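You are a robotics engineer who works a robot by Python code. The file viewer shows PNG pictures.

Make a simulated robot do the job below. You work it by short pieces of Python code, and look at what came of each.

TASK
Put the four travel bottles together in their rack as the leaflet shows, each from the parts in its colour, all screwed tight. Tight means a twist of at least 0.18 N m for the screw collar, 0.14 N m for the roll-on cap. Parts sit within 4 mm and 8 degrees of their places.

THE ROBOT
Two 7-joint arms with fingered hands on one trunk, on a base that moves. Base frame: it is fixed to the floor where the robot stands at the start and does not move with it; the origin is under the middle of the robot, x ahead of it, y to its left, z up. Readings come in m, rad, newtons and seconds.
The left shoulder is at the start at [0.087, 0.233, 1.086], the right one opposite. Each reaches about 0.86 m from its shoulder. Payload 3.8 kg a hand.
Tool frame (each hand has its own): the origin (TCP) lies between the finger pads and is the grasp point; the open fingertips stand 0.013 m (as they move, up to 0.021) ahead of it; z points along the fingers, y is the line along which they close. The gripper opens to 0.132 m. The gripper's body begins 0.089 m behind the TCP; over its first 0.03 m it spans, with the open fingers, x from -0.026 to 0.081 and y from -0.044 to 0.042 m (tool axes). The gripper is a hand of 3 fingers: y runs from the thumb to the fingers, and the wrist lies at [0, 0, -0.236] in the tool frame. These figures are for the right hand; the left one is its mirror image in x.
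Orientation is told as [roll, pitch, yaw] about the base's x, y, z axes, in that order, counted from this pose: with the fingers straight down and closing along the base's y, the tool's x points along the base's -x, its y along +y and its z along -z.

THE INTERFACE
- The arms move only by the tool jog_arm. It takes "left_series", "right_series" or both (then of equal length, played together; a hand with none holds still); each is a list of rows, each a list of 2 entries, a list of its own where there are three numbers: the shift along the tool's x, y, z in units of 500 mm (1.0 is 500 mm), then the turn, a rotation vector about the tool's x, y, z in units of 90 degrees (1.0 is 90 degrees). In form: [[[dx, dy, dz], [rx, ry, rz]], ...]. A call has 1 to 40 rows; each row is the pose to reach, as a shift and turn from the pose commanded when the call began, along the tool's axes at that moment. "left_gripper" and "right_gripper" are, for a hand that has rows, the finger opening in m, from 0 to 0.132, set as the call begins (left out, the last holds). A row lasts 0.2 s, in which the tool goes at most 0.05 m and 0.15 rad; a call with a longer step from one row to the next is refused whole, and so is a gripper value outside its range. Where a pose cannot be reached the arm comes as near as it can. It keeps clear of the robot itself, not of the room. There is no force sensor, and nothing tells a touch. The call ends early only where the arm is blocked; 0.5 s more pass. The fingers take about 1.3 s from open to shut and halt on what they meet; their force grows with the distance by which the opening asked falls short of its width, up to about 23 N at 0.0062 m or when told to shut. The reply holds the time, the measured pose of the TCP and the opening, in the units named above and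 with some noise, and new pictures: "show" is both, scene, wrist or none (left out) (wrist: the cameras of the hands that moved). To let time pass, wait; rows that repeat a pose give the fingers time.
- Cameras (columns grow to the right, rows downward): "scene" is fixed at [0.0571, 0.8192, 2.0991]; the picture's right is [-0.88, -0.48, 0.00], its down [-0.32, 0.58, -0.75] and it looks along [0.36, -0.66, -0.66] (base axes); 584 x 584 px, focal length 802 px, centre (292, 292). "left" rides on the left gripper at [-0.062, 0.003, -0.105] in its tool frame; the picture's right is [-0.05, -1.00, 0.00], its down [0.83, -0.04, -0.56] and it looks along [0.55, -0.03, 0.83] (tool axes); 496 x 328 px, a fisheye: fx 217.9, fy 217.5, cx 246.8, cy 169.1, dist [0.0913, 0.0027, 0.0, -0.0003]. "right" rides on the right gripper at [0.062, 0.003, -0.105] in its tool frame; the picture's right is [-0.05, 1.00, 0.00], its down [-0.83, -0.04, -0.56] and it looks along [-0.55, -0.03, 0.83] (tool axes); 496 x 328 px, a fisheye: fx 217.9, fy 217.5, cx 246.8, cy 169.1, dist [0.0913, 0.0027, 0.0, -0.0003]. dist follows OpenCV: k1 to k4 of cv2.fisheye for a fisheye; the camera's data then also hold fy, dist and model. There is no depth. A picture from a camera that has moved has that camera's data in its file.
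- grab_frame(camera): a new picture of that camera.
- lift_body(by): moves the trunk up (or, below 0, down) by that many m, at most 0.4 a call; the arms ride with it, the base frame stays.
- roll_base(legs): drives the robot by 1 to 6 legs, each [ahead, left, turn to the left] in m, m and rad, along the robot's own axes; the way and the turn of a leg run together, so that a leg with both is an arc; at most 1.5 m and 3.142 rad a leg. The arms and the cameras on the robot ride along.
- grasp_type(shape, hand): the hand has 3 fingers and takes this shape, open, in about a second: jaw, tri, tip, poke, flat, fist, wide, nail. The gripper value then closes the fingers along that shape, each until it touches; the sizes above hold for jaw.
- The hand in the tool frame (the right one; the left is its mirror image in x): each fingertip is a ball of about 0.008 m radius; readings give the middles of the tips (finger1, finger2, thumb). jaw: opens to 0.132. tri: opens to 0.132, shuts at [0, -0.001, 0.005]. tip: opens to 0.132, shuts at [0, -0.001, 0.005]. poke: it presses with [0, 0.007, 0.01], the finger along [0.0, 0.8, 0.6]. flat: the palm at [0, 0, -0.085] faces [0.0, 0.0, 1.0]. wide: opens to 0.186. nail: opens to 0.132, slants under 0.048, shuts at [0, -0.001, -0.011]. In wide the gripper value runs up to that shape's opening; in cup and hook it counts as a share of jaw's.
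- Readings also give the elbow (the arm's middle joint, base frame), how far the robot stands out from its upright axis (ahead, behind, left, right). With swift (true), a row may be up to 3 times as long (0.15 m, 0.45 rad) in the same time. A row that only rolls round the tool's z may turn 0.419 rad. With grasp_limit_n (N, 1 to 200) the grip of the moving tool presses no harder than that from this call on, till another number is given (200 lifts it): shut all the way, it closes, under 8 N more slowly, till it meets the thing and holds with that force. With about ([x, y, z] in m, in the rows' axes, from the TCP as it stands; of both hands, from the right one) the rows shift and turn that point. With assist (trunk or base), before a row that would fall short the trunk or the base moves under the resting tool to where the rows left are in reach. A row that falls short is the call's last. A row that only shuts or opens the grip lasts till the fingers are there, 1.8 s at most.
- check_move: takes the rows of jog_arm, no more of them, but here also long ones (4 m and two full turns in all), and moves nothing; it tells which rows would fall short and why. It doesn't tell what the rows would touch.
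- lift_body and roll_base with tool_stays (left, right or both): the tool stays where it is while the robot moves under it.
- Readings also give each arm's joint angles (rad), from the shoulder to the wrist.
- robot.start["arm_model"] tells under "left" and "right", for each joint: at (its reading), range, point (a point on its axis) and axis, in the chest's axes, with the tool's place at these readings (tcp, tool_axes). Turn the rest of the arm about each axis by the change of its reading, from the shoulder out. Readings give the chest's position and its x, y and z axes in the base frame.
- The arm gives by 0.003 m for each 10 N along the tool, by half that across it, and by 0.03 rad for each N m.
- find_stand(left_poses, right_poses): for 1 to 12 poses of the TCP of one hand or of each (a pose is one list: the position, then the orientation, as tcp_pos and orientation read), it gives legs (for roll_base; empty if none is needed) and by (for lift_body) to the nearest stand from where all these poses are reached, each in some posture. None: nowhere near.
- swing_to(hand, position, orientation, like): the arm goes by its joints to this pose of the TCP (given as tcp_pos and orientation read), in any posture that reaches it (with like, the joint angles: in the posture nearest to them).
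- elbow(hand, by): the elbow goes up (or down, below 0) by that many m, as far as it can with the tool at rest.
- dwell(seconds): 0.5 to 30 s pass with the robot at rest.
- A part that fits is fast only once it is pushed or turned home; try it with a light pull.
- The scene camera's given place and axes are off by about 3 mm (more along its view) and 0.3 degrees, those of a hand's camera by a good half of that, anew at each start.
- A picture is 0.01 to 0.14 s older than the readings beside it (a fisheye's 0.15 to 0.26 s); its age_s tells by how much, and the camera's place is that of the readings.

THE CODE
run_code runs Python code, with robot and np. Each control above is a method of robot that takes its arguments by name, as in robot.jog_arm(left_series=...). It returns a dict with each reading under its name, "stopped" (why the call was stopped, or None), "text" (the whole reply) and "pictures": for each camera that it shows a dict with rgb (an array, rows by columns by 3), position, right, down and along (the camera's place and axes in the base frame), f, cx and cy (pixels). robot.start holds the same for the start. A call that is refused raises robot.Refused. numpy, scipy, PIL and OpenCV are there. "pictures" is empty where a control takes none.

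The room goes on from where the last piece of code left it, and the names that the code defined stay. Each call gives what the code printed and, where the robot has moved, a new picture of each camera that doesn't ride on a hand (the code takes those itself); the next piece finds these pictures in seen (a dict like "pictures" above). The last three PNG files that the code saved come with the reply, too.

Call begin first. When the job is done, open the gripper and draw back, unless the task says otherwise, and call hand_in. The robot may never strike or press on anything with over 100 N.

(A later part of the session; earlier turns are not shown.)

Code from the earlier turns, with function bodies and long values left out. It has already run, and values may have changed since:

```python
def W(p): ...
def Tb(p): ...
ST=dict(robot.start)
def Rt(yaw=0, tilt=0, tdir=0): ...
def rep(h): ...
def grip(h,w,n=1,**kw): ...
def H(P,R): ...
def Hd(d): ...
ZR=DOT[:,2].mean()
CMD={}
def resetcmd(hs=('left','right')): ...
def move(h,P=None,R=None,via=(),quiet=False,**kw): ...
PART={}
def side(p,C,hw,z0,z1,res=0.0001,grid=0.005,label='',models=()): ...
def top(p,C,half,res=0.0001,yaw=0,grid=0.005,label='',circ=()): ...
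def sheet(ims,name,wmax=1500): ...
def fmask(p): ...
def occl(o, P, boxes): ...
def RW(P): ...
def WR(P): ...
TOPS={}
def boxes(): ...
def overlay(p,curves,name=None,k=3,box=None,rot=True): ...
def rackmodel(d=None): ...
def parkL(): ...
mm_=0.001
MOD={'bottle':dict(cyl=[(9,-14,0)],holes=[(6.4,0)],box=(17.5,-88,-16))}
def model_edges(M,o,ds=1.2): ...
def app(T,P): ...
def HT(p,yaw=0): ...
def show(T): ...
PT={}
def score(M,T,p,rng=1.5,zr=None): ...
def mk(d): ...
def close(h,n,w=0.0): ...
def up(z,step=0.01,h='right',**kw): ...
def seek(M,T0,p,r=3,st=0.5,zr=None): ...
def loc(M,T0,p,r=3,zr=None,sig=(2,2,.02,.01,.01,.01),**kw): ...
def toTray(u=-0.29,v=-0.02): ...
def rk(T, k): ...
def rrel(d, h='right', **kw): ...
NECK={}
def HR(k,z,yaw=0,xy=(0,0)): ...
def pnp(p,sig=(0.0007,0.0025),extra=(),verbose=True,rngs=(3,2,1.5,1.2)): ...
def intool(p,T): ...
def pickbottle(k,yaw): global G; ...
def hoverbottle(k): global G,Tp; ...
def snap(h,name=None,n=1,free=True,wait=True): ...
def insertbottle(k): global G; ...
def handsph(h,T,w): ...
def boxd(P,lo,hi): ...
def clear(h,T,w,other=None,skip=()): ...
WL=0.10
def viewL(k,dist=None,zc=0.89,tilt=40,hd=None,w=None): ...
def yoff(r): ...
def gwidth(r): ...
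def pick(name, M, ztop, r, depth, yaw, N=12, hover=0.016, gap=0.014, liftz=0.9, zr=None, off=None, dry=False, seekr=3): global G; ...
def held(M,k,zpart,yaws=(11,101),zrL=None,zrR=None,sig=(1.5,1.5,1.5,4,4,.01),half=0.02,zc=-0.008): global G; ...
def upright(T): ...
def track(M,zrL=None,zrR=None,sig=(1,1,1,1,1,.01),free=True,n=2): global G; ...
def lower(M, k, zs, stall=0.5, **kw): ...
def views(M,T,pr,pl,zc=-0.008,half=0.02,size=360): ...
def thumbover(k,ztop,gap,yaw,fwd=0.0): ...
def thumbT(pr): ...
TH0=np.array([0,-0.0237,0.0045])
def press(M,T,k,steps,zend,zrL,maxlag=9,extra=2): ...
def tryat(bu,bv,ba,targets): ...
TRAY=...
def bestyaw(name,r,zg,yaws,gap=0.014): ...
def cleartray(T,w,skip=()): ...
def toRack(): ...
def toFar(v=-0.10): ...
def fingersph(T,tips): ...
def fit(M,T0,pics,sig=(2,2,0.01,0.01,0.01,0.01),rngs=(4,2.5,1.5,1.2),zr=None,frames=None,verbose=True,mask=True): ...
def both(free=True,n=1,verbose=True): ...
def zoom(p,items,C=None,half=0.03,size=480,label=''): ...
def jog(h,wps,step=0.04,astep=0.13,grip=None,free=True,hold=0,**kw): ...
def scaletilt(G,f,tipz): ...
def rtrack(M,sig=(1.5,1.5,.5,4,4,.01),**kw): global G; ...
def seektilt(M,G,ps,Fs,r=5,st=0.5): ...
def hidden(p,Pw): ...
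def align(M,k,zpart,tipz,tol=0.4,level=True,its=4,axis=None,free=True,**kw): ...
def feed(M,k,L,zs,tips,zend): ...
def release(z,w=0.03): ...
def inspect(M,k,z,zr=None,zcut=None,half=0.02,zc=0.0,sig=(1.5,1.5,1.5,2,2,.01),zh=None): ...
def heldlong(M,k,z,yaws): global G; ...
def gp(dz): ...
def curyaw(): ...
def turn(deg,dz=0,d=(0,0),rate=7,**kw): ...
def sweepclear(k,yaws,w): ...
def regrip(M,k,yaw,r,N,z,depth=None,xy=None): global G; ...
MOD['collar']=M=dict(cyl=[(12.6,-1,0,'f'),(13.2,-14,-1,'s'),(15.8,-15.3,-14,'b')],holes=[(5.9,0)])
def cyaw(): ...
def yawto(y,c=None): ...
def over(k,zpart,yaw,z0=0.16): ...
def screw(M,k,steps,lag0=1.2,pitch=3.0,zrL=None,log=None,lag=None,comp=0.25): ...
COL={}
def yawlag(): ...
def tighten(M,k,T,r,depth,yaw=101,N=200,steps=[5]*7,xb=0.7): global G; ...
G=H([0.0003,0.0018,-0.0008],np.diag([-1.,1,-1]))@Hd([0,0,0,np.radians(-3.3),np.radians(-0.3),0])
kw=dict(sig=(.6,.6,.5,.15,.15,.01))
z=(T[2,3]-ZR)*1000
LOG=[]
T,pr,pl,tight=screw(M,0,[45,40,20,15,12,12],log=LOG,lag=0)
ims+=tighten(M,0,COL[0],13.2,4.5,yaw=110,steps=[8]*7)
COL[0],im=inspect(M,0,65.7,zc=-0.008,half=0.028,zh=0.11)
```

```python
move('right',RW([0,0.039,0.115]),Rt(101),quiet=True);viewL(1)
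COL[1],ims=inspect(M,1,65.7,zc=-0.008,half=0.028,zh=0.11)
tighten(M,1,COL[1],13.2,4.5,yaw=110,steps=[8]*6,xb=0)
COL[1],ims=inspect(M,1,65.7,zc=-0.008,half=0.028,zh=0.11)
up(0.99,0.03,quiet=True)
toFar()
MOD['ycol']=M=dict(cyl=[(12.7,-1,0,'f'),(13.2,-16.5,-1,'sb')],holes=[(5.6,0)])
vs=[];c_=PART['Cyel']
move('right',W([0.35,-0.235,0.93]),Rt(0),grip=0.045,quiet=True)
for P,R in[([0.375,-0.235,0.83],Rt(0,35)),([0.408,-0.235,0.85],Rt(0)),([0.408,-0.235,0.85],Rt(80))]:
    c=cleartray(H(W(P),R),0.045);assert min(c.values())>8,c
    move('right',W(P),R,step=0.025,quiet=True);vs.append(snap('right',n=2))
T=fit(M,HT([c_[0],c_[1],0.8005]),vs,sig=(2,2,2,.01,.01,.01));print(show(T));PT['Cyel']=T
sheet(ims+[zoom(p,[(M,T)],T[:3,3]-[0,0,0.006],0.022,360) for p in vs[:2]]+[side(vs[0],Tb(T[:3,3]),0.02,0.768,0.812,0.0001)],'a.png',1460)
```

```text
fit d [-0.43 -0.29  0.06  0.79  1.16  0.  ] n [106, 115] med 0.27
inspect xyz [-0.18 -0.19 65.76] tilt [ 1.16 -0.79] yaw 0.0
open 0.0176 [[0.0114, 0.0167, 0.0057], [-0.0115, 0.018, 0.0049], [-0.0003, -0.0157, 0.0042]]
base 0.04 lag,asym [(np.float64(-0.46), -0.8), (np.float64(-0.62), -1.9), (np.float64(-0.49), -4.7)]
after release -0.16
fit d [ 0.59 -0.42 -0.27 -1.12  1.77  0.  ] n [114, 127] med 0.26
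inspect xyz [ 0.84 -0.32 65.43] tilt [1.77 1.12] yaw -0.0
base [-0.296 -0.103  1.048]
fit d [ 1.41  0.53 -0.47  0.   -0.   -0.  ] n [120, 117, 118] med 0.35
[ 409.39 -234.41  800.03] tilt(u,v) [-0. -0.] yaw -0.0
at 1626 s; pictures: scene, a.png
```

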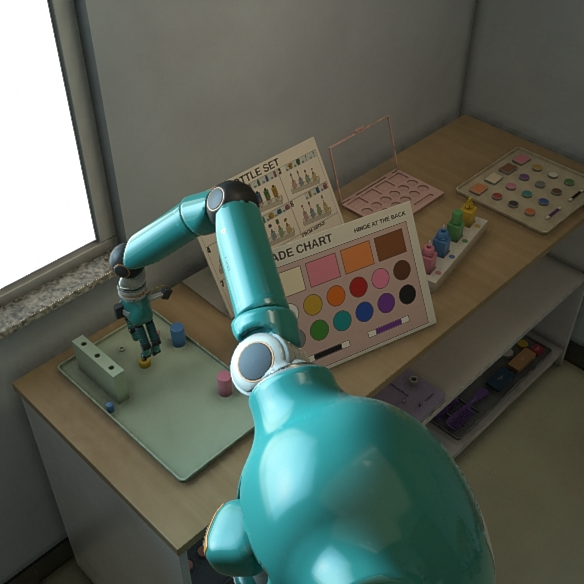

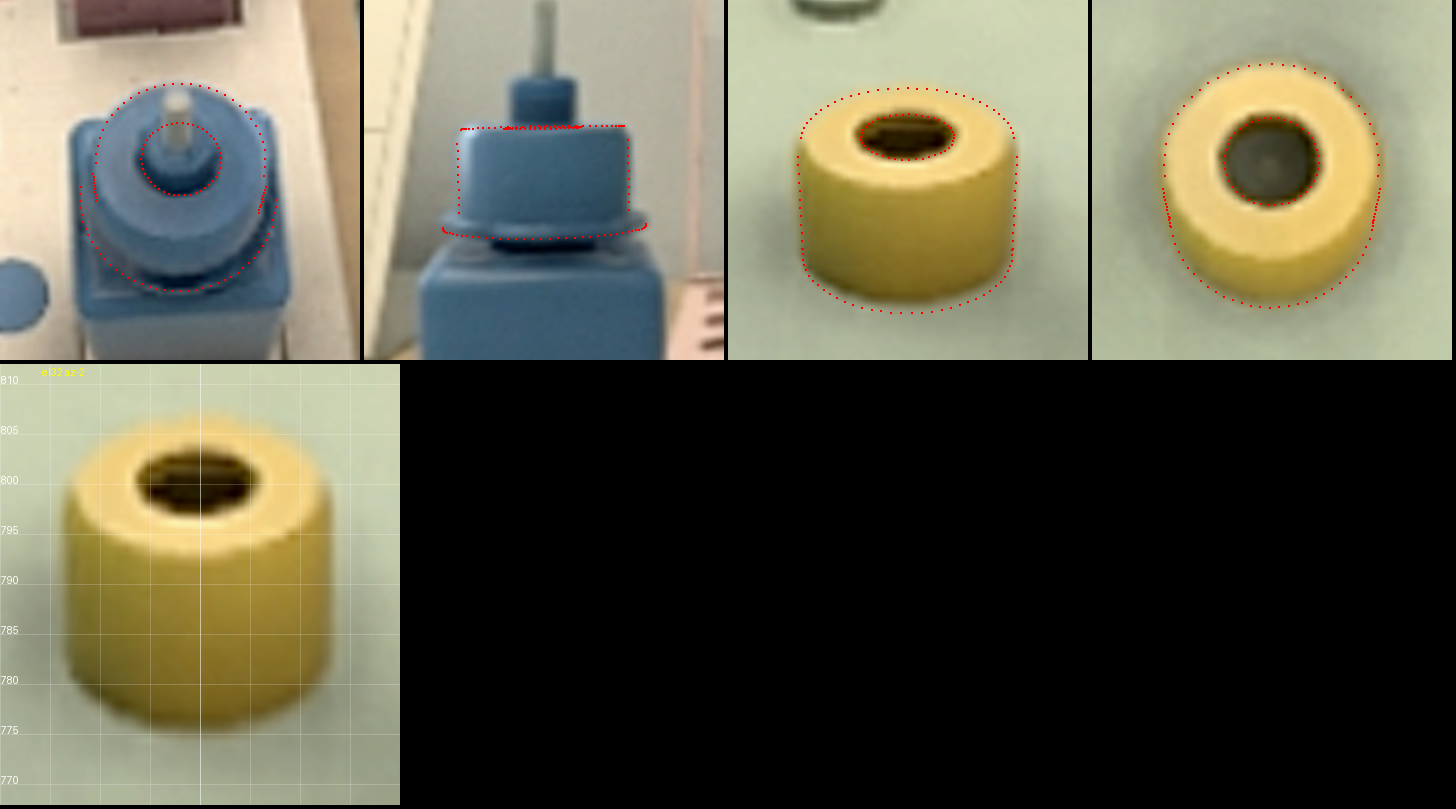

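```python
MOD['ycol']=M=dict(cyl=[(12.7,-1,0,'f'),(13.2,-14.5,-1,'s'),(12.8,-15.8,-14.5,'b')],holes=[(5.9,0)])
ims=pick('Cyel',M,0.7998,13.2,4.6,45,N=14,liftz=0.9,gap=0.018);TRAY.pop('Cyel')
toRack()
over(3,78+15.8+12,101);viewL(3)
G=G@Hd([0,0,0,0,0,0])
im=held(M,3,78+15.8+3,zc=-0.010,half=0.022,yaws=(-60,5,100),sig=(1,1,1,3,3,.01));print(np.degrees(G[:2,2]))
sheet(ims+[im[i] for i in(4,1,3,5)],'a.png',1100)
```

```text
fit d [-0.12 -0.02  0.   -0.    0.    0.  ] n [117] med 0.27
[ 409.76 -234.93  799.8 ] tilt(u,v) [0. 0.] yaw 0.0
before [0.16 2.41 3.19]
at grasp [ 0.17  1.6  -0.52]
open 0.02 [[0.0115, 0.0175, 0.0045], [-0.0125, 0.0167, 0.0048], [0.0007, -0.0182, 0.0035]]
held [ 0.35  1.72 -0.52] 0.02
base [-0.469 -0.112  1.044]
base [-0.343 -0.911  0.028]
fit d [ 0.11  0.14 -0.02 -2.14  0.15 -0.  ] n [86, 67, 80, 65, 84, 34] med 0.2
in tool [-0.53  1.74 -0.49] xyz [-0.29  1.65 96.45] tilt [-1.36  1.71] yaw 44.0 neck xyz [-0.15  0.2  61.7 ] tilt [0. 0.] yaw 0.0
[-1.6103  1.3315]
at 1677 s; pictures: scene, a.png
```

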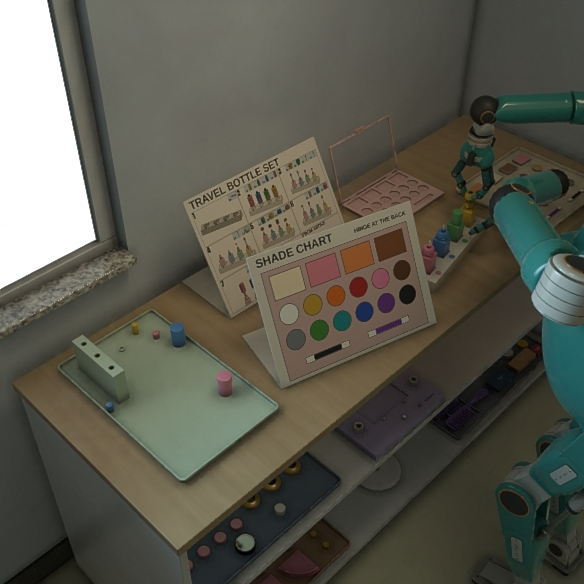

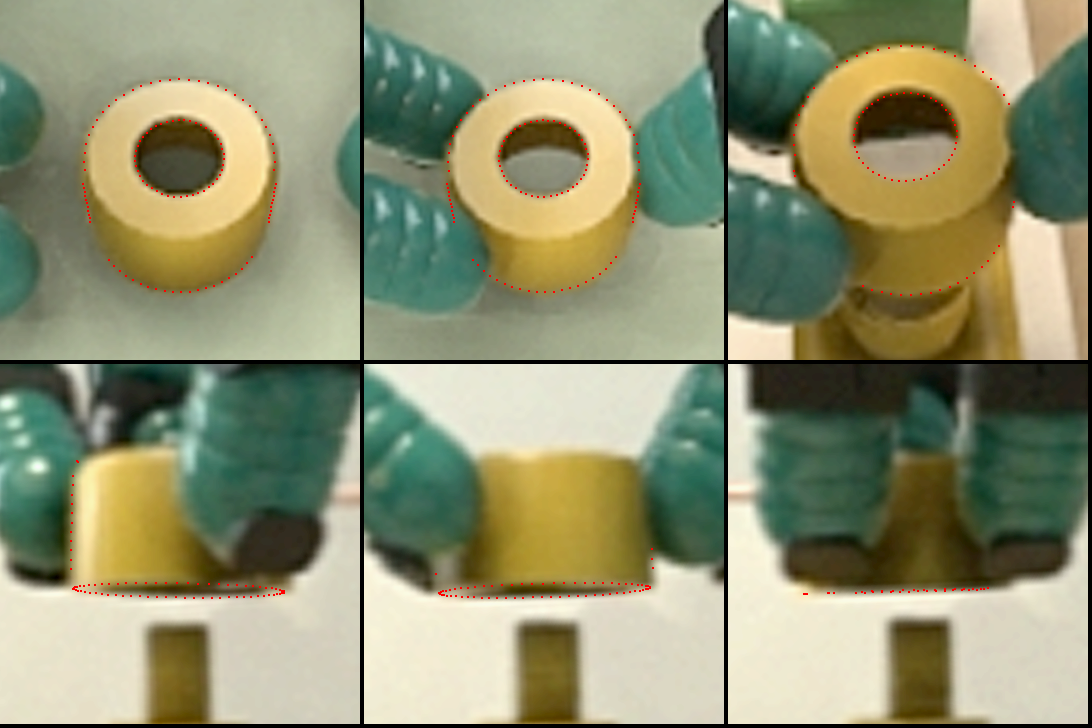

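```python
kw=dict(sig=(.6,.6,.5,.2,.2,.01))
over(3,92,112);rep('right')
T,pr,pl=align(M,3,86,-8,its=3,**kw)
T,pr,pl=align(M,3,82,-8,its=4,tol=0.4,**kw)
T,pr,pl=lower(M,3,[3,3,2,2,1.5,1.5,1.5,1.5,1.5],**kw);ims=views(M,T,pr,pl,-0.012,0.025)
print(sweepclear(3,range(110,-190,-30),0.03))
z=(T[2,3]-ZR)*1000
assert z<71
close('right',20);LOG=[]
T,pr,pl,tight=screw(M,3,[45]*5+[20,15,12,12],log=LOG,lag=(pr['T'][2,3]-CMD['right'][2,3])*1000)
rrel([0,0,0.7],free=False,quiet=True);grip('right',0.038,4);up(ZR+0.11,0.008,quiet=True,free=False);resetcmd(['right']);yawto(101)
COL[3],im=inspect(M,3,66.8,zc=-0.008,half=0.028,zh=0.11)
tighten(M,3,COL[3],13.2,4.8,yaw=105,steps=[8]*7,xb=0)
COL[3],im=inspect(M,3,66.8,zc=-0.008,half=0.028,zh=0.11)
sheet(ims+im,'a.png')
```

```text
right T [ 0.2009 -1.1498  0.9075] rpy [ -0.1  -0.1 112.2] open 0.0204 q [1.473, 1.065, -1.176, 1.515, 1.541, -1.52, -2.737] elb [-0.029 -1.34   1.157]
align tip err [-0.33 -0.83] tilt 2.14 z 91.91 lag -0.2
align tip err [ 0.52 -0.25] tilt 0.18 z 86.77 lag 0.1
align tip err [ 0.66 -0.33] tilt 0.27 z 87.05 lag 0.1
align tip err [ 0.69 -0.37] tilt 0.32 z 87.03 lag 0.1
align tip err [-0.17 -0.27] tilt 0.43 z 81.34 lag -0.1
-3 xyz [-0.5   0.37 77.73] tilt [-0.09  0.48] yaw 56.1 G [-0.4  2.1 -0.6] lag -0.6 -1.7
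-3 xyz [-0.4   0.2  75.55] tilt [-0.14  0.57] yaw 56.1 G [-0.5  2.2 -0.5] lag 0.3 -0.1
-2 xyz [-0.32 -0.   73.46] tilt [-0.17  0.57] yaw 56.1 G [-0.3  2.1 -0.5] lag 0.2 0.7
-2 xyz [-0.34  0.45 71.32] tilt [-0.25  0.69] yaw 56.2 G [-0.6  2.1 -0.3] lag 0.3 0.3
-1.5 xyz [-0.4   0.25 70.14] tilt [-0.35  0.75] yaw 56.1 G [-0.6  2.1 -0.3] lag 0.5 0.3
-1.5 xyz [ 0.4   0.07 69.85] tilt [-0.45  0.81] yaw 56.1 G [-0.4  1.8 -1. ] lag 1.1 1.0
stalled
{110: ('hand', 29), 80: ('b2', 32), 50: ('b2', 18), 20: ('b2', 15), -10: ('b2', 14), -40: ('b2', 21), -70: ('hand', 26), -100: ('hand', 36), -130: ('b2', 22), -160: ('b2', 11)}
open 0.0198 [[0.0121, 0.0161, 0.0044], [-0.0123, 0.0163, 0.0047], [0.0, -0.0171, 0.0032]]
yaw 67 xyz [-0.25  1.31 69.45]  G [-0.5  2.1 -1.1] lag 0.8 side [0.  0.7] yawlag 0.07 0.12 asym -1.1
yaw 22 xyz [-0.16  0.84 68.61]  G [-0.8  2.1 -0.8] lag 0.6 side [-0.2  0.1] yawlag 0.24 0.33 asym -1.1
yaw -23 xyz [-0.32  0.5  68.15]  G [-0.8  2.1 -1. ] lag 0.6 side [-0.4 -0.2] yawlag 0.11 0.13 asym -1.1
yaw -68 xyz [ 0.17  0.94 67.96]  G [-0.8  2.  -1.3] lag 0.7 side [0.4 0.3] yawlag -0.07 -0.06 asym -1.0
yaw -113 xyz [ 0.36 -0.06 67.64]  G [-1.   2.2 -0.6] lag 1.5 side [ 0.6 -0.4] yawlag 0.11 0.22 asym -1.0
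yaw -133 xyz [ 0.69 -0.1  67.35]  G [-0.9  2.3 -0.8] lag 1.0 side [ 0.6 -0.4] yawlag -0.02 -0.03 asym -1.0
yaw -148 xyz [ 0.76 -0.21 67.25]  G [-0.6  2.2 -1.1] lag 0.7 side [ 0.4 -0.6] yawlag -0.09 -0.13 asym -1.0
yaw -160 xyz [ 0.83 -0.18 67.21]  G [-0.7  2.3 -1.1] lag 1.1 side [ 0.5 -0.4] yawlag -0.08 -0.10 asym -1.0
yaw -172 xyz [ 0.66 -0.53 66.93]  G [-0.8  2.3 -1.4] lag 0.6 side [ 0.3 -0.6] yawlag -0.10 0.06 asym -1.0
fit d [-0.1  -0.38 -0.05  2.12  2.39 -0.  ] n [93, 127] med 0.27
inspect xyz [-0.25 -0.18 66.75] tilt [ 2.39 -2.12] yaw 0.0
open 0.0181 [[0.012, 0.0168, 0.0058], [-0.0115, 0.018, 0.0049], [0.0, -0.0148, 0.0039]]
base -0.08 lag,asym [(np.float64(-0.52), -1.9), (np.float64(-0.74), -0.4), (np.float64(-0.4), -5.2)]
after release 0.07
fit d [-0.05 -1.34 -0.11  2.16  1.78 -0.  ] n [66, 130] med 0.27
inspect xyz [-0.2  -1.14 66.69] tilt [ 1.78 -2.16] yaw 0.0
at 1736 s; pictures: scene, a.png
```

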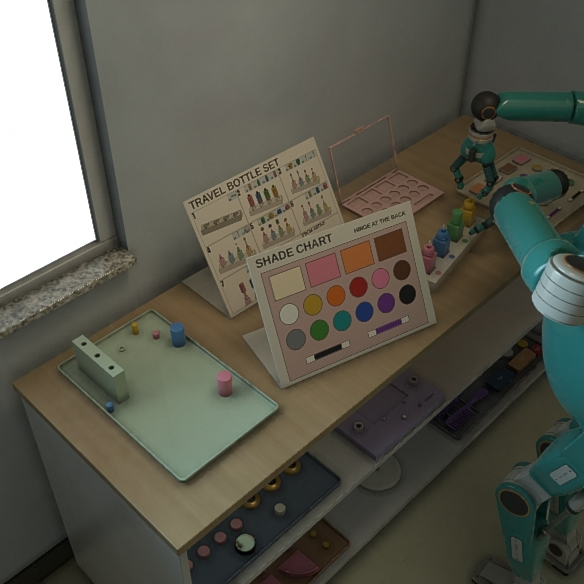

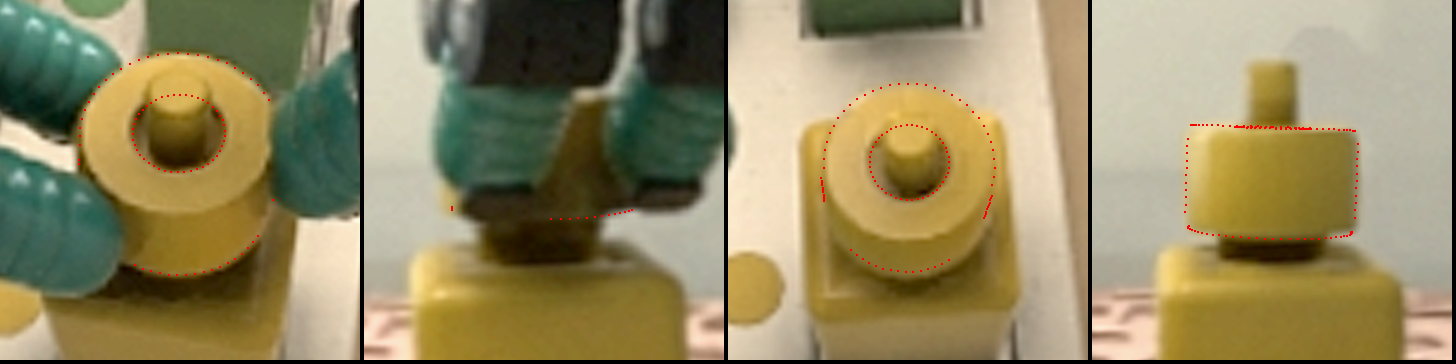

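```python
tighten(M,3,COL[3],13.2,4.8,yaw=105,steps=[8]*6,xb=0.3)
COL[3],ims=inspect(M,3,66.8,zc=-0.008,half=0.028,zh=0.11,sig=(1.5,1.5,1.5,.01,.01,.01))
up(0.99,0.03,quiet=True)
toFar()
MOD['bulb']=dict(cyl=[(6.5,-1,0,'f'),(7,-31,-1,'sb')]);MOD['hp']=dict(cyl=[(7.1,-1,0,'f'),(7.5,-15,-1,'sb')])
vs=[]
move('right',W([0.42,-0.26,0.93]),Rt(0),grip=0.04,quiet=True)
for P,R in[([0.45,-0.265,0.845],Rt(-25,35,-25)),([0.485,-0.28,0.86],Rt(0)),([0.485,-0.28,0.86],Rt(75)),([0.475,-0.29,0.86],Rt(-75))]:
    c=cleartray(H(W(P),R),0.04);assert min(c.values())>8,c
    move('right',W(P),R,step=0.025,quiet=True);vs.append(snap('right',n=2))
T1=fit(MOD['bulb'],HT([*PART['bulb'][:2],0.8145]),vs,sig=(2,2,2,.01,.01,.01));print(show(T1));PT['bulb']=T1
T2=fit(MOD['hp'],HT([*PART['Hpink'][:2],0.799]),vs,sig=(2,2,2,.01,.01,.01));print(show(T2));PT['Hpink']=T2
sheet([zoom(p,[(MOD['bulb'],T1)],T1[:3,3]-[0,0,0.012],0.02,300) for p in(vs[0],vs[2])]+[zoom(p,[(MOD['hp'],T2)],T2[:3,3]-[0,0,0.006],0.016,300) for p in(vs[0],vs[2])]+[top(vs[i],Tb(T2[:3,3])-[0,0,0.002],0.015) for i in(1,2,3)],'a.png',1230)
bestyaw('bulb',7,0.813,[-30,0,30],0.018);bestyaw('Hpink',7.5,0.799,[-175,-165,-155],0.018)
```

```text
open 0.0184 [[0.0117, 0.0165, 0.0051], [-0.0114, 0.0154, 0.0048], [-0.0004, -0.017, 0.0029]]
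base 0.05 lag,asym [(np.float64(-0.39), 0.8), (np.float64(-0.94), 0.8), (np.float64(-0.57), -3.2), (np.float64(-0.79), -5.0)]
after release -0.32
fit d [-0.14 -1.16 -0.68 -0.   -0.    0.  ] n [93, 99] med 0.31
inspect xyz [-0.29 -0.96 66.12] tilt [-0.  0.] yaw 0.0
base [-0.29  -0.104  1.044]
fit d [ 2.88  0.49 -3.36 -0.   -0.    0.  ] n [66, 79, 81, 69] med 0.29
[ 506.15 -279.78  811.14] tilt(u,v) [-0.  0.] yaw 0.0
fit d [ 0.9   1.63 -0.75  0.    0.    0.  ] n [57, 37, 41, 54] med 0.27
[ 460.98 -304.75  798.25] tilt(u,v) [ 0. -0.] yaw 0.0
bulb -30 {'rim': 5, 'Hpink': 15, 'sill': 33}
bulb 0 {'rim': 10, 'Hpink': 26, 'sill': 42}
bulb 30 {'rim': 10, 'Hpink': 23, 'sill': 30}
Hpink -175 {'rim': 10, 'Oblue': 16, 'bulb': 31}
Hpink -165 {'rim': 9, 'Oblue': 21, 'sill': 32}
Hpink -155 {'rim': 9, 'Oblue': 25, 'bulb': 30}
at 1790 s; pictures: scene, a.png
```

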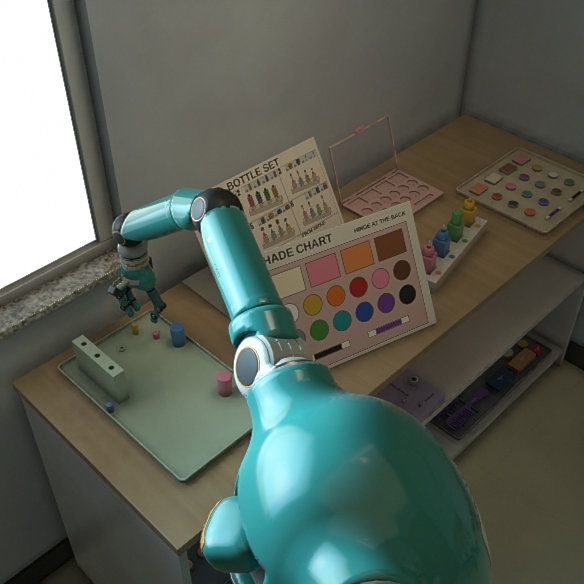

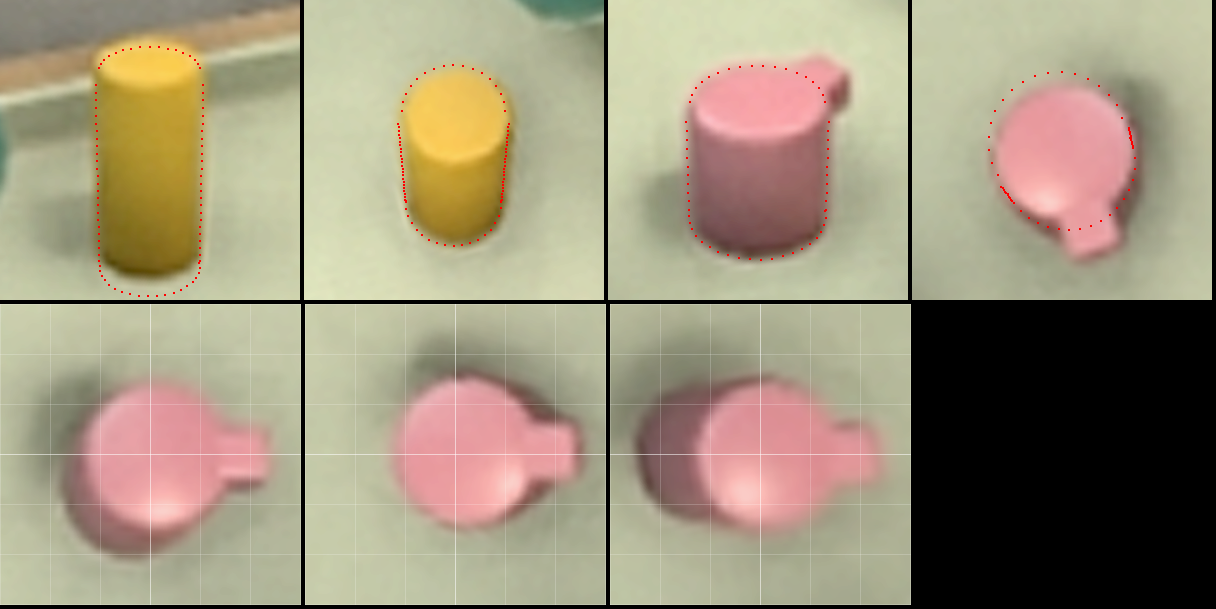

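```python
MOD['bulb']=M=dict(cyl=[(6.5,-1,0,'f'),(7,-28.7,-1,'sb')])
T1=fit(M,HT([0.505,-0.280,0.8125]),vs,sig=(1,1,1,.01,.01,.01),rngs=(2.5,1.5,1.2));print(show(T1));PT['bulb']=T1
PT['Hpink']=HT([0.4610,-0.3056,0.798])
ims=pick('bulb',M,Tb(T1[:3,3])[2],7,6,0,N=7,liftz=None,gap=0.018);p,T=rtrack(M);ims.append(zoom(p,[(M,T)],T[:3,3]-[0,0,0.01],0.025,360))
sheet(ims,'a.png')
```

```text
fit d [ 1.    0.25 -0.9   0.   -0.    0.  ] n [79, 74, 64, 63] med 0.34
[ 506.   -279.75  811.6 ] tilt(u,v) [-0. -0.] yaw 0.0
fit d [ 0.45 -0.07  0.    0.    0.    0.  ] n [77] med 0.21
[ 504.95 -279.81  811.61] tilt(u,v) [ 0. -0.] yaw 0.0
before [-0.31  3.36  2.71]
at grasp [ 0.93  2.76 -1.53]
open 0.0033 [[0.0126, 0.0088, 0.0049], [-0.012, 0.0095, 0.0044], [0.0001, -0.0103, 0.0046]]
held [-0.71  3.57 -1.53] 0.0033
G [-0.6   3.69 -1.58] axis [-1.   4.7] [[0.0126, 0.0088, 0.0049], [-0.012, 0.0095, 0.0044], [0.0001, -0.0103, 0.0046]]
at 1801 s; pictures: scene, a.png
```

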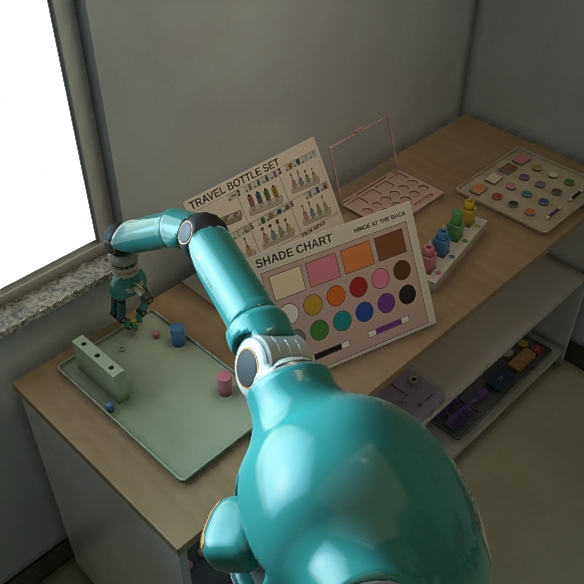

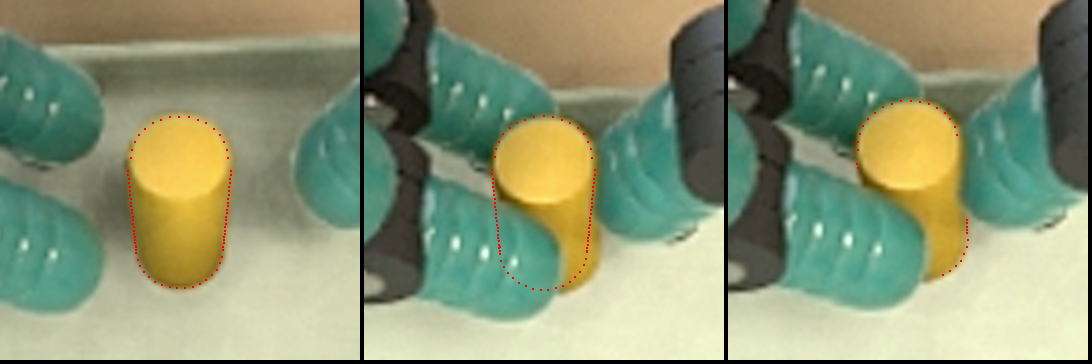

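```python
up(0.87,0.012,quiet=True);TRAY.pop('bulb')
toRack()
NECK[3]=HR(3,61.7,0,(-0.3,-0.9))
over(3,78+28.7+14,101);viewL(3)
MOD['nip']=dict(cyl=[(3.85,-9,0,'ts')])
pr,pl=both(n=3,verbose=False)
Tn=fit(MOD['nip'],HR(3,77.3,0,(-0.3,-0.8)),[pr,pl],sig=(1,1,1,.01,.01,.01),rngs=(2,1.5,1.2));print('nipple',rk(Tn,3));ims=views(MOD['nip'],Tn,pr,pl,-0.004,0.016)
im=held(M,3,78+28.7+4,zc=-0.018,half=0.025,yaws=(-60,5,100),sig=(1,1,1,3,3,.01));print(np.degrees(G[:2,2]))
sheet(ims+[im[i] for i in(4,1,3,5)],'a.png',1100)
```

```text
base [-0.472 -0.102  1.048]
base [-0.361 -0.923 -0.002]
fit d [ 0.4  -0.11 -0.38 -0.   -0.   -0.  ] n [6, 31] med 0.09
nipple xyz [ 0.1  -0.91 76.92] tilt [-0.  0.] yaw -0.0
fit d [ 0.27 -0.56  0.39  0.71  1.06 -0.  ] n [31, 54, 30, 42, 30, 40] med 0.16
in tool [-0.89  3.67 -1.97] xyz [ -0.79  -0.53 110.32] tilt [-3.85  2.24] yaw 88.9 neck xyz [-0.3 -0.9 61.7] tilt [0. 0.] yaw 0.0
[-2.0971  3.9766]
at 1844 s; pictures: scene, a.png
```

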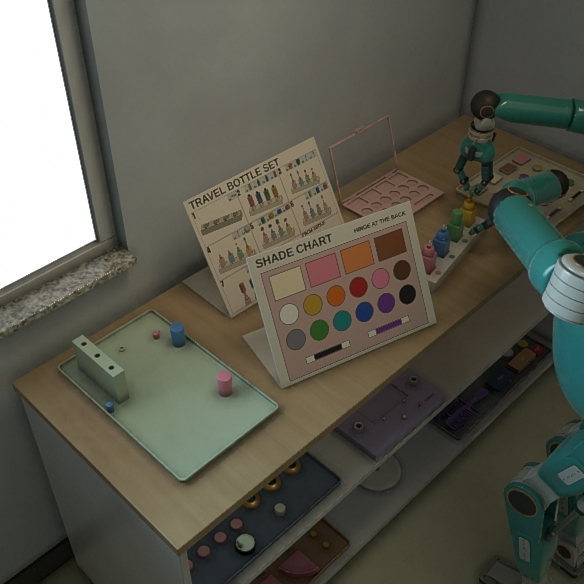

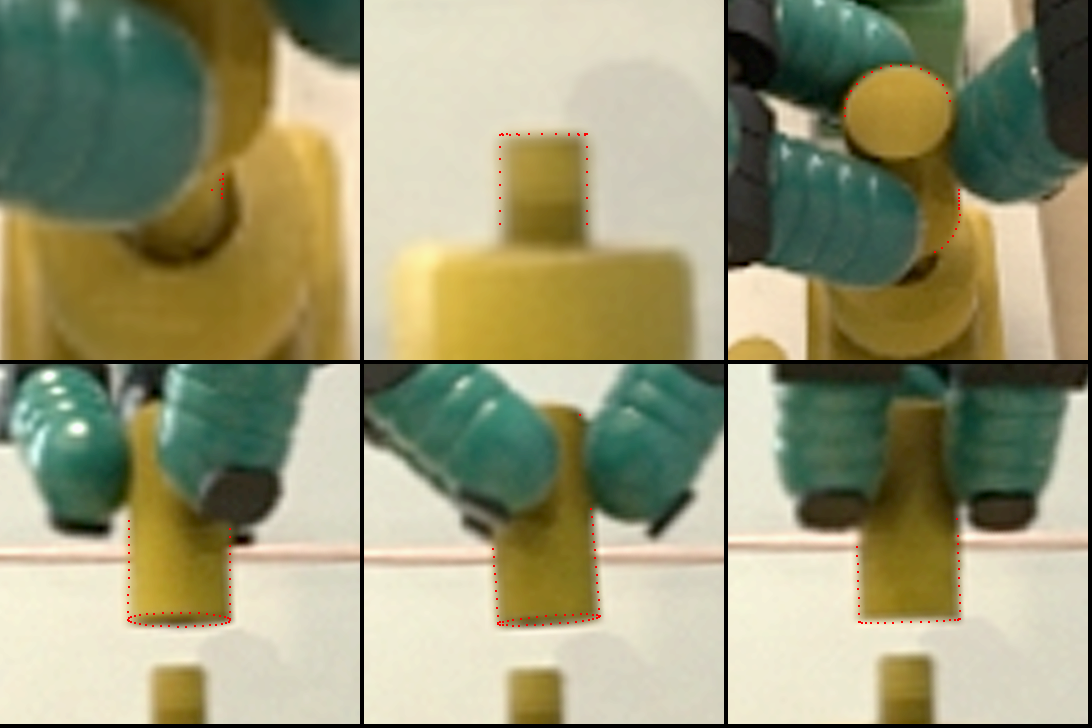

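```python
NECK[3]=HR(3,61.7,0,(-0.25,-0.9));kw=dict(sig=(.6,.6,.6,.3,.3,.01))
T,pr,pl=align(M,3,77+28.7+2,-28.7,its=6,tol=0.35,**kw);ims=views(M,T,pr,pl,-0.026,0.018)
T,pr,pl=lower(M,3,[2.5,1.5,1.5,1.5,1.5,1.5,1.5,1.5,1.5,1.5],**kw);ims+=views(M,T,pr,pl,-0.026,0.018)
sheet(ims,'a.png')
```

```text
align tip err [ 1.28 -0.95] tilt 4.43 z 110.52 lag -0.1
align tip err [0.21 0.41] tilt 0.23 z 107.76 lag 0.1
align tip err [0.25 0.26] tilt 0.3 z 107.75 lag 0.0
align tip err [0.22 0.26] tilt 0.34 z 107.76 lag 0.0
-2.5 xyz [ -0.16  -0.67 105.87] tilt [-0.37 -0.06] yaw 88.8 G [-0.8  3.7 -2.2] lag 0.5 -0.1
-1.5 xyz [ -0.03  -0.56 103.79] tilt [-0.33  0.05] yaw 88.8 G [-0.9  3.7 -1.9] lag 0.2 0.7
-1.5 xyz [ -0.24  -0.63 102.39] tilt [-0.5   0.05] yaw 88.8 G [-1.   3.7 -1.8] lag 0.4 0.7
-1.5 xyz [ -0.35  -0.59 101.21] tilt [-0.44 -0.01] yaw 88.8 G [-0.8  3.7 -2.2] lag 0.4 0.6
-1.5 xyz [-0.15 -0.67 99.34] tilt [-0.38 -0.05] yaw 88.8 G [-0.8  3.7 -2.2] lag -0.1 -0.2
-1.5 xyz [-0.02 -0.76 98.42] tilt [-0.38 -0.13] yaw 88.8 G [-1.   3.7 -1.9] lag 0.8 0.7
-1.5 xyz [ 0.02 -0.66 97.16] tilt [-0.35 -0.12] yaw 88.8 G [-0.8  3.7 -2.2] lag 0.8 0.2
-1.5 xyz [-0.07 -0.59 96.03] tilt [-0.47 -0.09] yaw 88.8 G [-0.9  3.8 -2.2] lag 1.2 0.6
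-1.5 xyz [ 0.27 -0.89 96.62] tilt [-0.45 -0.08] yaw 88.8 G [-0.9  3.8 -2.8] lag 2.6 1.9
stalled
at 1856 s; pictures: scene, a.png
```

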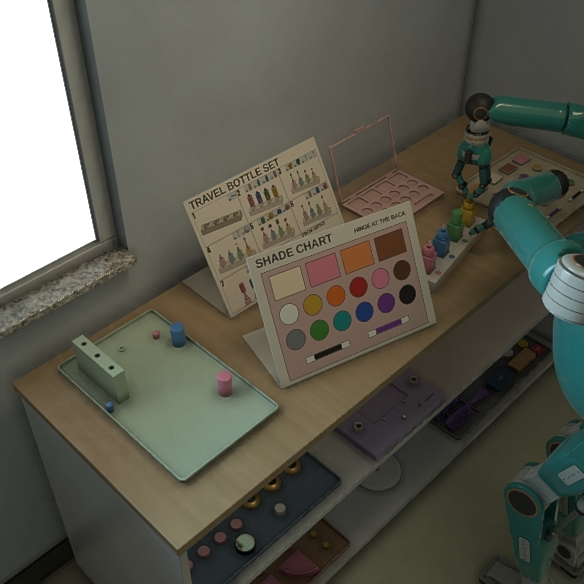

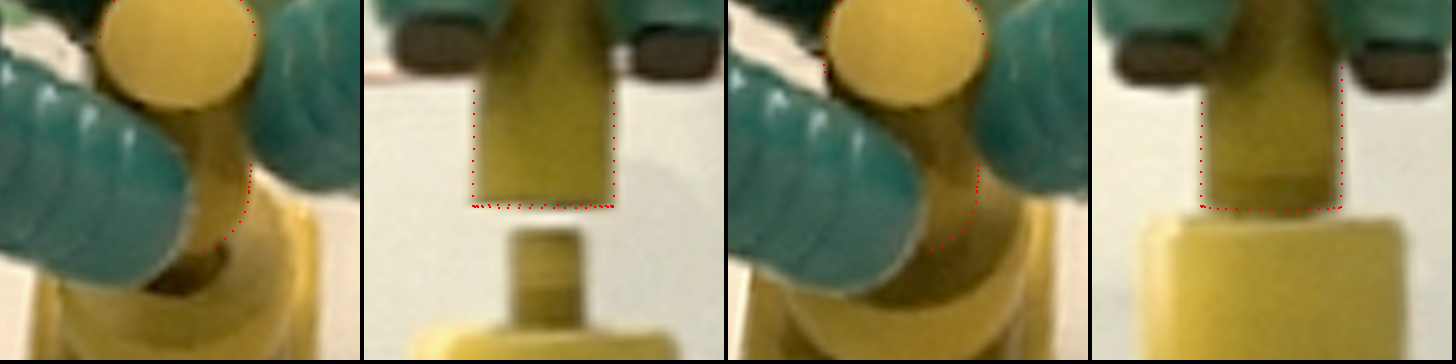

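```python
def thumbpress(k,T,ztop,yaw,maxlag=7.5,fwd=3.0,extra=8):
    # T: part pose (top centre); the nail tip lands about 1 mm behind the centre
    NECK[k]=HR(k,61.7,0,(WR(T[:3,3])[0]*1000,(WR(T[:3,3])[1]-(1.5-k)*0.078)*1000))
    if abs(ST['right_opening']-0.03)>0.003:grip('right',0.03,3)
    R=Rt(yaw);P=HR(k,ztop+10.2)[:3,3]-R@TH0
    print('clear',clear('right',H(P-[0,0,0.004],R),0.03,(CMD['left'],WL),skip=[k]))
    up(max(CMD['right'][2,3],ZR+(ztop+28)*mm_),quiet=True);move('right',np.r_[P[:2],CMD['right'][2,3]],R,quiet=True)
    thumbover(k,ztop,3,yaw,fwd=fwd)
    pr,pl=both(verbose=False);e=app(pr['T'],TH0-[0,fwd*mm_,0])-NECK[k][:3,3];e[2]=0
    if np.linalg.norm(e)>0.0007:move('right',CMD['right'][:3,3]-e*0.6,quiet=True)
    out=[]
    for dz in [3]+[2]*extra:
        rrel([0,0,-dz],step=0.002,free=False,quiet=True);pr,pl=both(free=False,verbose=False);lag=(pr['T'][2,3]-CMD['right'][2,3])*1000
        out.append((round(float(lag),1),round(float(thumbT(pr)[2,3]-ZR)*1000-10.3,1)))
        if lag>maxlag-1:break
    print('lag, nail height',out);im=zoom(pl,[],HR(k,ztop-8)[:3,3],0.028,360)
    rrel([0,0,lag+4],step=0.003,free=False,quiet=True);rrel([0,0,18],quiet=True)
    return [im]
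rrel([0,0,1.8],free=False,quiet=True);release(0.125);move('right',R=Rt(101),quiet=True)
MOD['bulb']=M=dict(cyl=[(6.5,-1,0,'t'),(7,-27,-1,'s')])
BULB,ims=inspect(M,3,96.3,zc=-0.018,half=0.022,zh=0.13,sig=(1,1,1.5,.5,.5,.01))
ims+=thumbpress(3,BULB,(BULB[2,3]-ZR)*1000,30)
BULB,im=inspect(M,3,96,zc=-0.018,half=0.022,zh=0.13,sig=(1,1,1.5,.5,.5,.01))
sheet([ims[1],ims[2]]+im,'a.png')
```

```text
fit d [-0.13  0.04  0.81  0.02 -0.07 -0.  ] n [71, 59] med 0.16
inspect xyz [-0.38 -0.86 97.11] tilt [-0.07 -0.02] yaw -0.0
clear {'table': 132, 'chart': 230, 'rack': 94, 'b0': 146, 'b1': 78, 'b2': 19, 'hand': 50}
lag, nail height [(0.7, 97.8), (2.7, 97.9), (4.6, 97.9), (6.6, 98.0)]
fit d [ 0.39  0.58  1.22  0.01 -0.07 -0.  ] n [71, 60] med 0.19
inspect xyz [ 0.01 -0.28 97.22] tilt [-0.07 -0.01] yaw -0.0
at 1875 s; pictures: scene, a.png
```

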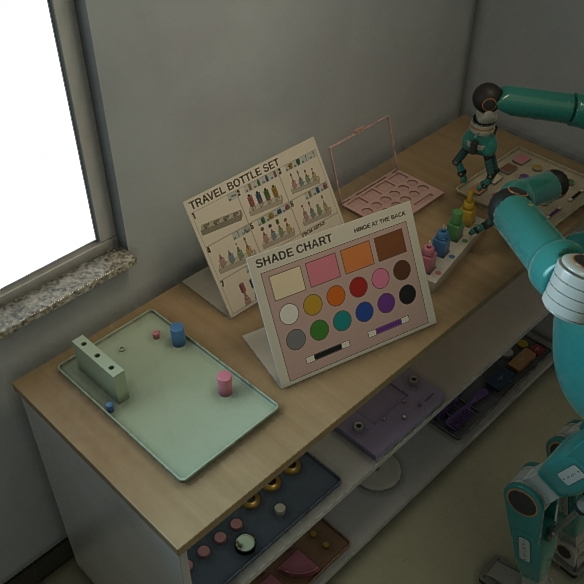

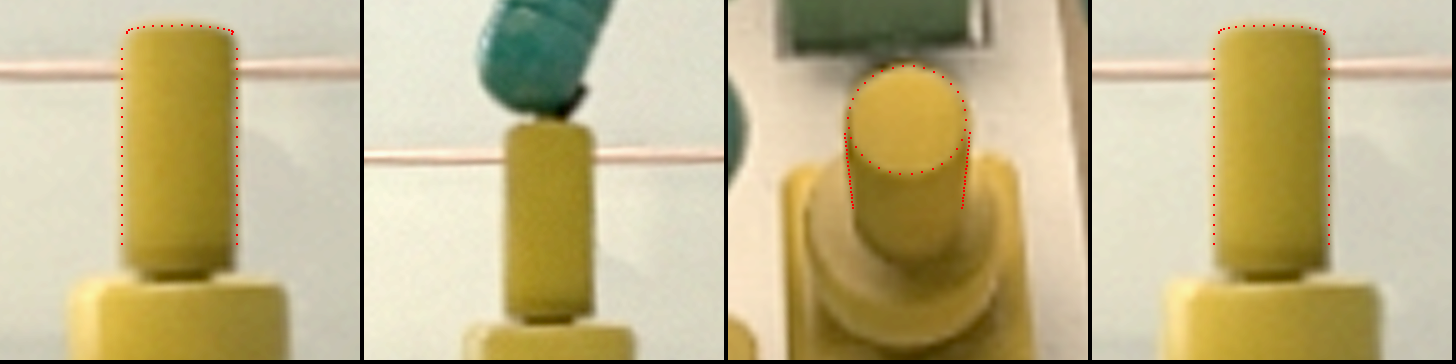

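```python
def pulltest(k,T,r,depth,yaw=101,N=5,lift=3.5,zc=None):
    global G
    G=H([0,yoff(r)*mm_,0.0045-depth*mm_],np.diag([-1.,1,-1]));T=upright(T)
    if abs(ST['right_opening']-(gwidth(r)+0.018))>0.004:grip('right',gwidth(r)+0.018,2)
    P=T[:3,3]-Rt(yaw)@G[:3,3]
    move('right',np.r_[P[:2],max(CMD['right'][2,3],P[2])],Rt(yaw),quiet=True);move('right',P,step=0.008,quiet=True)
    for it in range(3):
        pr,pl=both(verbose=False);e=T[:3,3]-app(pr['T'],G[:3,3])
        if np.linalg.norm(e)<0.0006 or it==2:break
        move('right',CMD['right'][:3,3]+e*0.6,quiet=True)
    c_=Tb(T[:3,3]);z1=c_[2]+0.004;mk_=lambda pl:side(pl,c_,0.022,0.845,z1,0.00016)
    close('right',N);ims=[mk_(both(free=False,verbose=False)[1])]
    rrel([0,0,lift],step=0.0015,free=False,quiet=True);ims.append(mk_(both(free=False,verbose=False)[1]))
    rrel([0,0,-lift-0.6],step=0.0015,free=False,quiet=True)
    grip('right',gwidth(r)+0.022,3);up(c_[2]+0.03,0.008,quiet=True,free=False);ims.append(mk_(both(verbose=False)[1]))
    return ims
sheet(pulltest(3,BULB,7,7),'a.png')
```

```text
open 0.0035 [[0.012, 0.0104, 0.0055], [-0.0123, 0.0092, 0.0059], [0.0008, -0.0121, 0.004]]
at 1887 s; pictures: scene, a.png
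```

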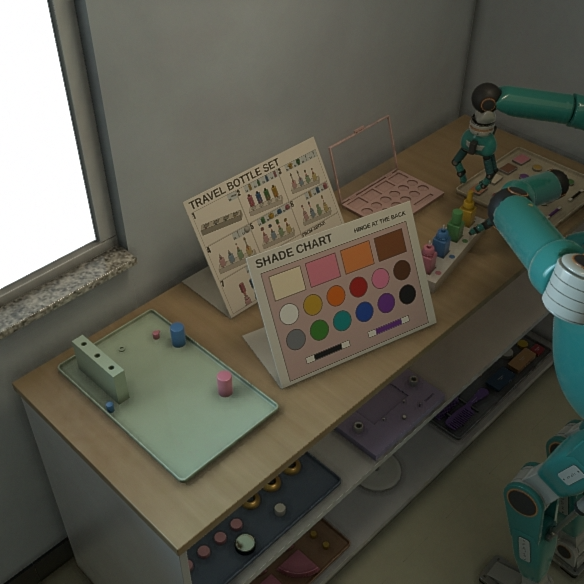

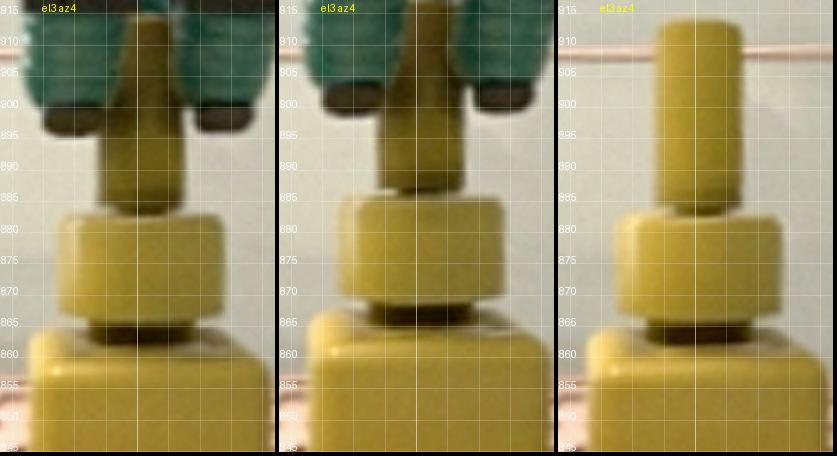

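```python
TOPS[3]=0.098
up(0.99,0.03,quiet=True)
toFar()
MOD['hp']=M=dict(cyl=[(7.2,-1,0,'f'),(7.5,-14.5,-1,'sb')])
move('right',W([0.44,-0.28,0.93]),Rt(0),grip=0.03,quiet=True)
G=np.diag([-1.,1,-1,1]);yawto(-179.5);rep('right');bestyaw('Hpink',7.5,0.799,[-179.5],0.02)
ims=pick('Hpink',M,0.798,7.5,3.5,-179.5,N=7,liftz=None,gap=0.02,seekr=1.5);p,T=rtrack(M,sig=(1,1,.3,2,2,.01));ims.append(zoom(p,[(M,T)],T[:3,3]-[0,0,0.005],0.02,360))
sheet(ims,'a.png')
```

```text
base [-0.292 -0.094  1.056]
right T [ 0.4399 -0.2806  0.9286] rpy [  -0.1    0.3 -179.7] open 0.0291 q [0.52, 2.168, -1.281, 1.388, 2.505, -0.958, 1.789] elb [ 0.185 -0.322  1.318]
Hpink -179.5 {'rim': 9, 'Oblue': 14, 'sill': 33}
fit d [-0.31  0.17  0.   -0.   -0.    0.  ] n [45] med 0.22
[ 460.69 -304.93  798.  ] tilt(u,v) [-0.  0.] yaw 0.0
before [0.71 2.61 4.84]
at grasp [-0.03  2.85  0.86]
open 0.0042 [[0.0121, 0.0097, 0.0051], [-0.012, 0.0087, 0.0055], [0.0, -0.011, 0.004]]
held [0.51 3.46 0.86] 0.004
G [0.77 2.89 0.87] axis [-0.1  0.5] [[0.0121, 0.0097, 0.0051], [-0.012, 0.0087, 0.0055], [0.0, -0.011, 0.004]]
at 1927 s; pictures: scene, a.png
```

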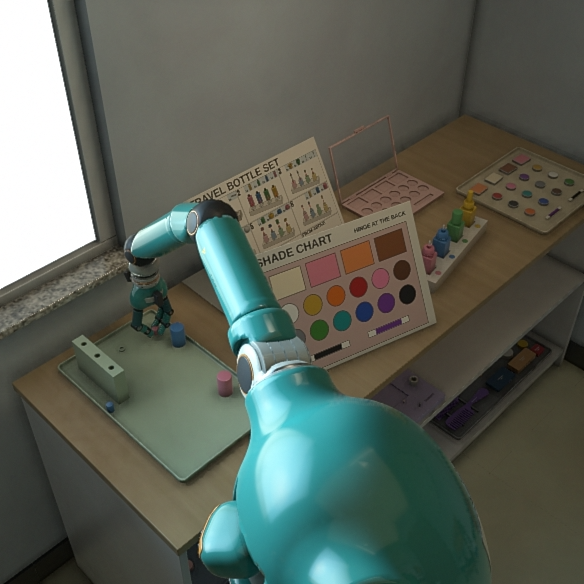

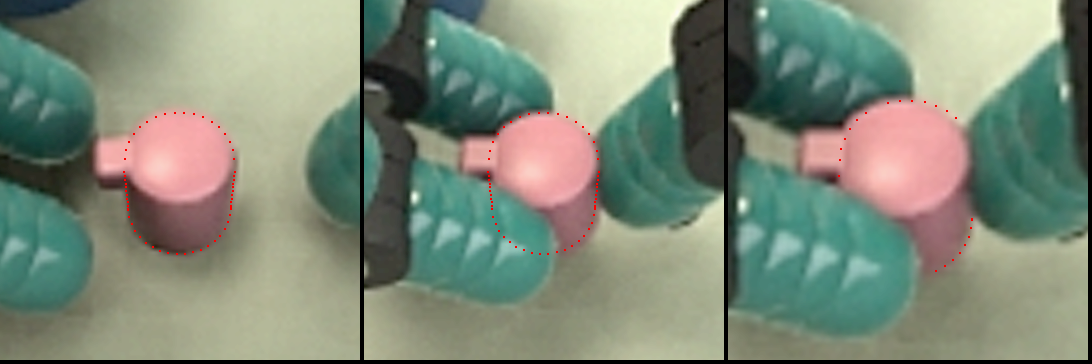

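```python
up(0.90,0.012,quiet=True);up(0.95,quiet=True);TRAY.pop('Hpink');yawto(0)
toRack()
MOD['stem']=dict(cyl=[(1.7,-12,0,'ts'),(5.1,-19,-12.6,'ts')])
def findstem(k,y0):
    NECK[k]=HR(k,61.7,0,y0);over(k,86+15+22,101);viewL(k);rrel([-9,0,0],quiet=True)
    pr,pl=both(n=3,verbose=False);Ms=MOD['stem']
    T=seek(Ms,HR(k,85.7,0,y0),pr,r=1.5,st=0.3);T=fit(Ms,T,[pr,pl],sig=(1,1,1,.3,.3,.01),rngs=(2,1.5,1.2,1));print('stem',rk(T,k))
    NECK[k]=HR(k,61.7,0,(WR(T[:3,3])[0]*1000,(WR(T[:3,3])[1]-(1.5-k)*0.078)*1000))
    return views(Ms,T,pr,pl,-0.01,0.016)
ims=findstem(0,(0,-0.7))
im=held(M,0,86+14.5+4,zc=-0.01,half=0.018,yaws=(25,60,101),sig=(1,1,1,2,2,.01));print(np.degrees(G[:2,2]))
sheet(ims+[im[i] for i in(4,1,3,5)],'a.png',1100)
```

```text
base [-0.475 -0.096  1.05 ]
base [-0.353 -0.913  0.007]
fit d [ 0.48  1.42 -0.11 -0.   -0.03 -0.  ] n [55, 63] med 0.26
stem xyz [-0.42 -0.78 85.59] tilt [-0.03  0.  ] yaw 0.0
fit d [ 1.33  0.35  0.35  3.76 -1.46 -0.  ] n [13, 32, 16, 29, 14, 30] med 0.22
in tool [0.6  4.04 0.53] xyz [ -1.82  -0.68 105.18] tilt [-4.05  1.43] yaw -90.7 neck xyz [-0.42 -0.78 61.7 ] tilt [0. 0.] yaw 0.0
[-1.6058  4.2856]
at 1972 s; pictures: scene, a.png
```

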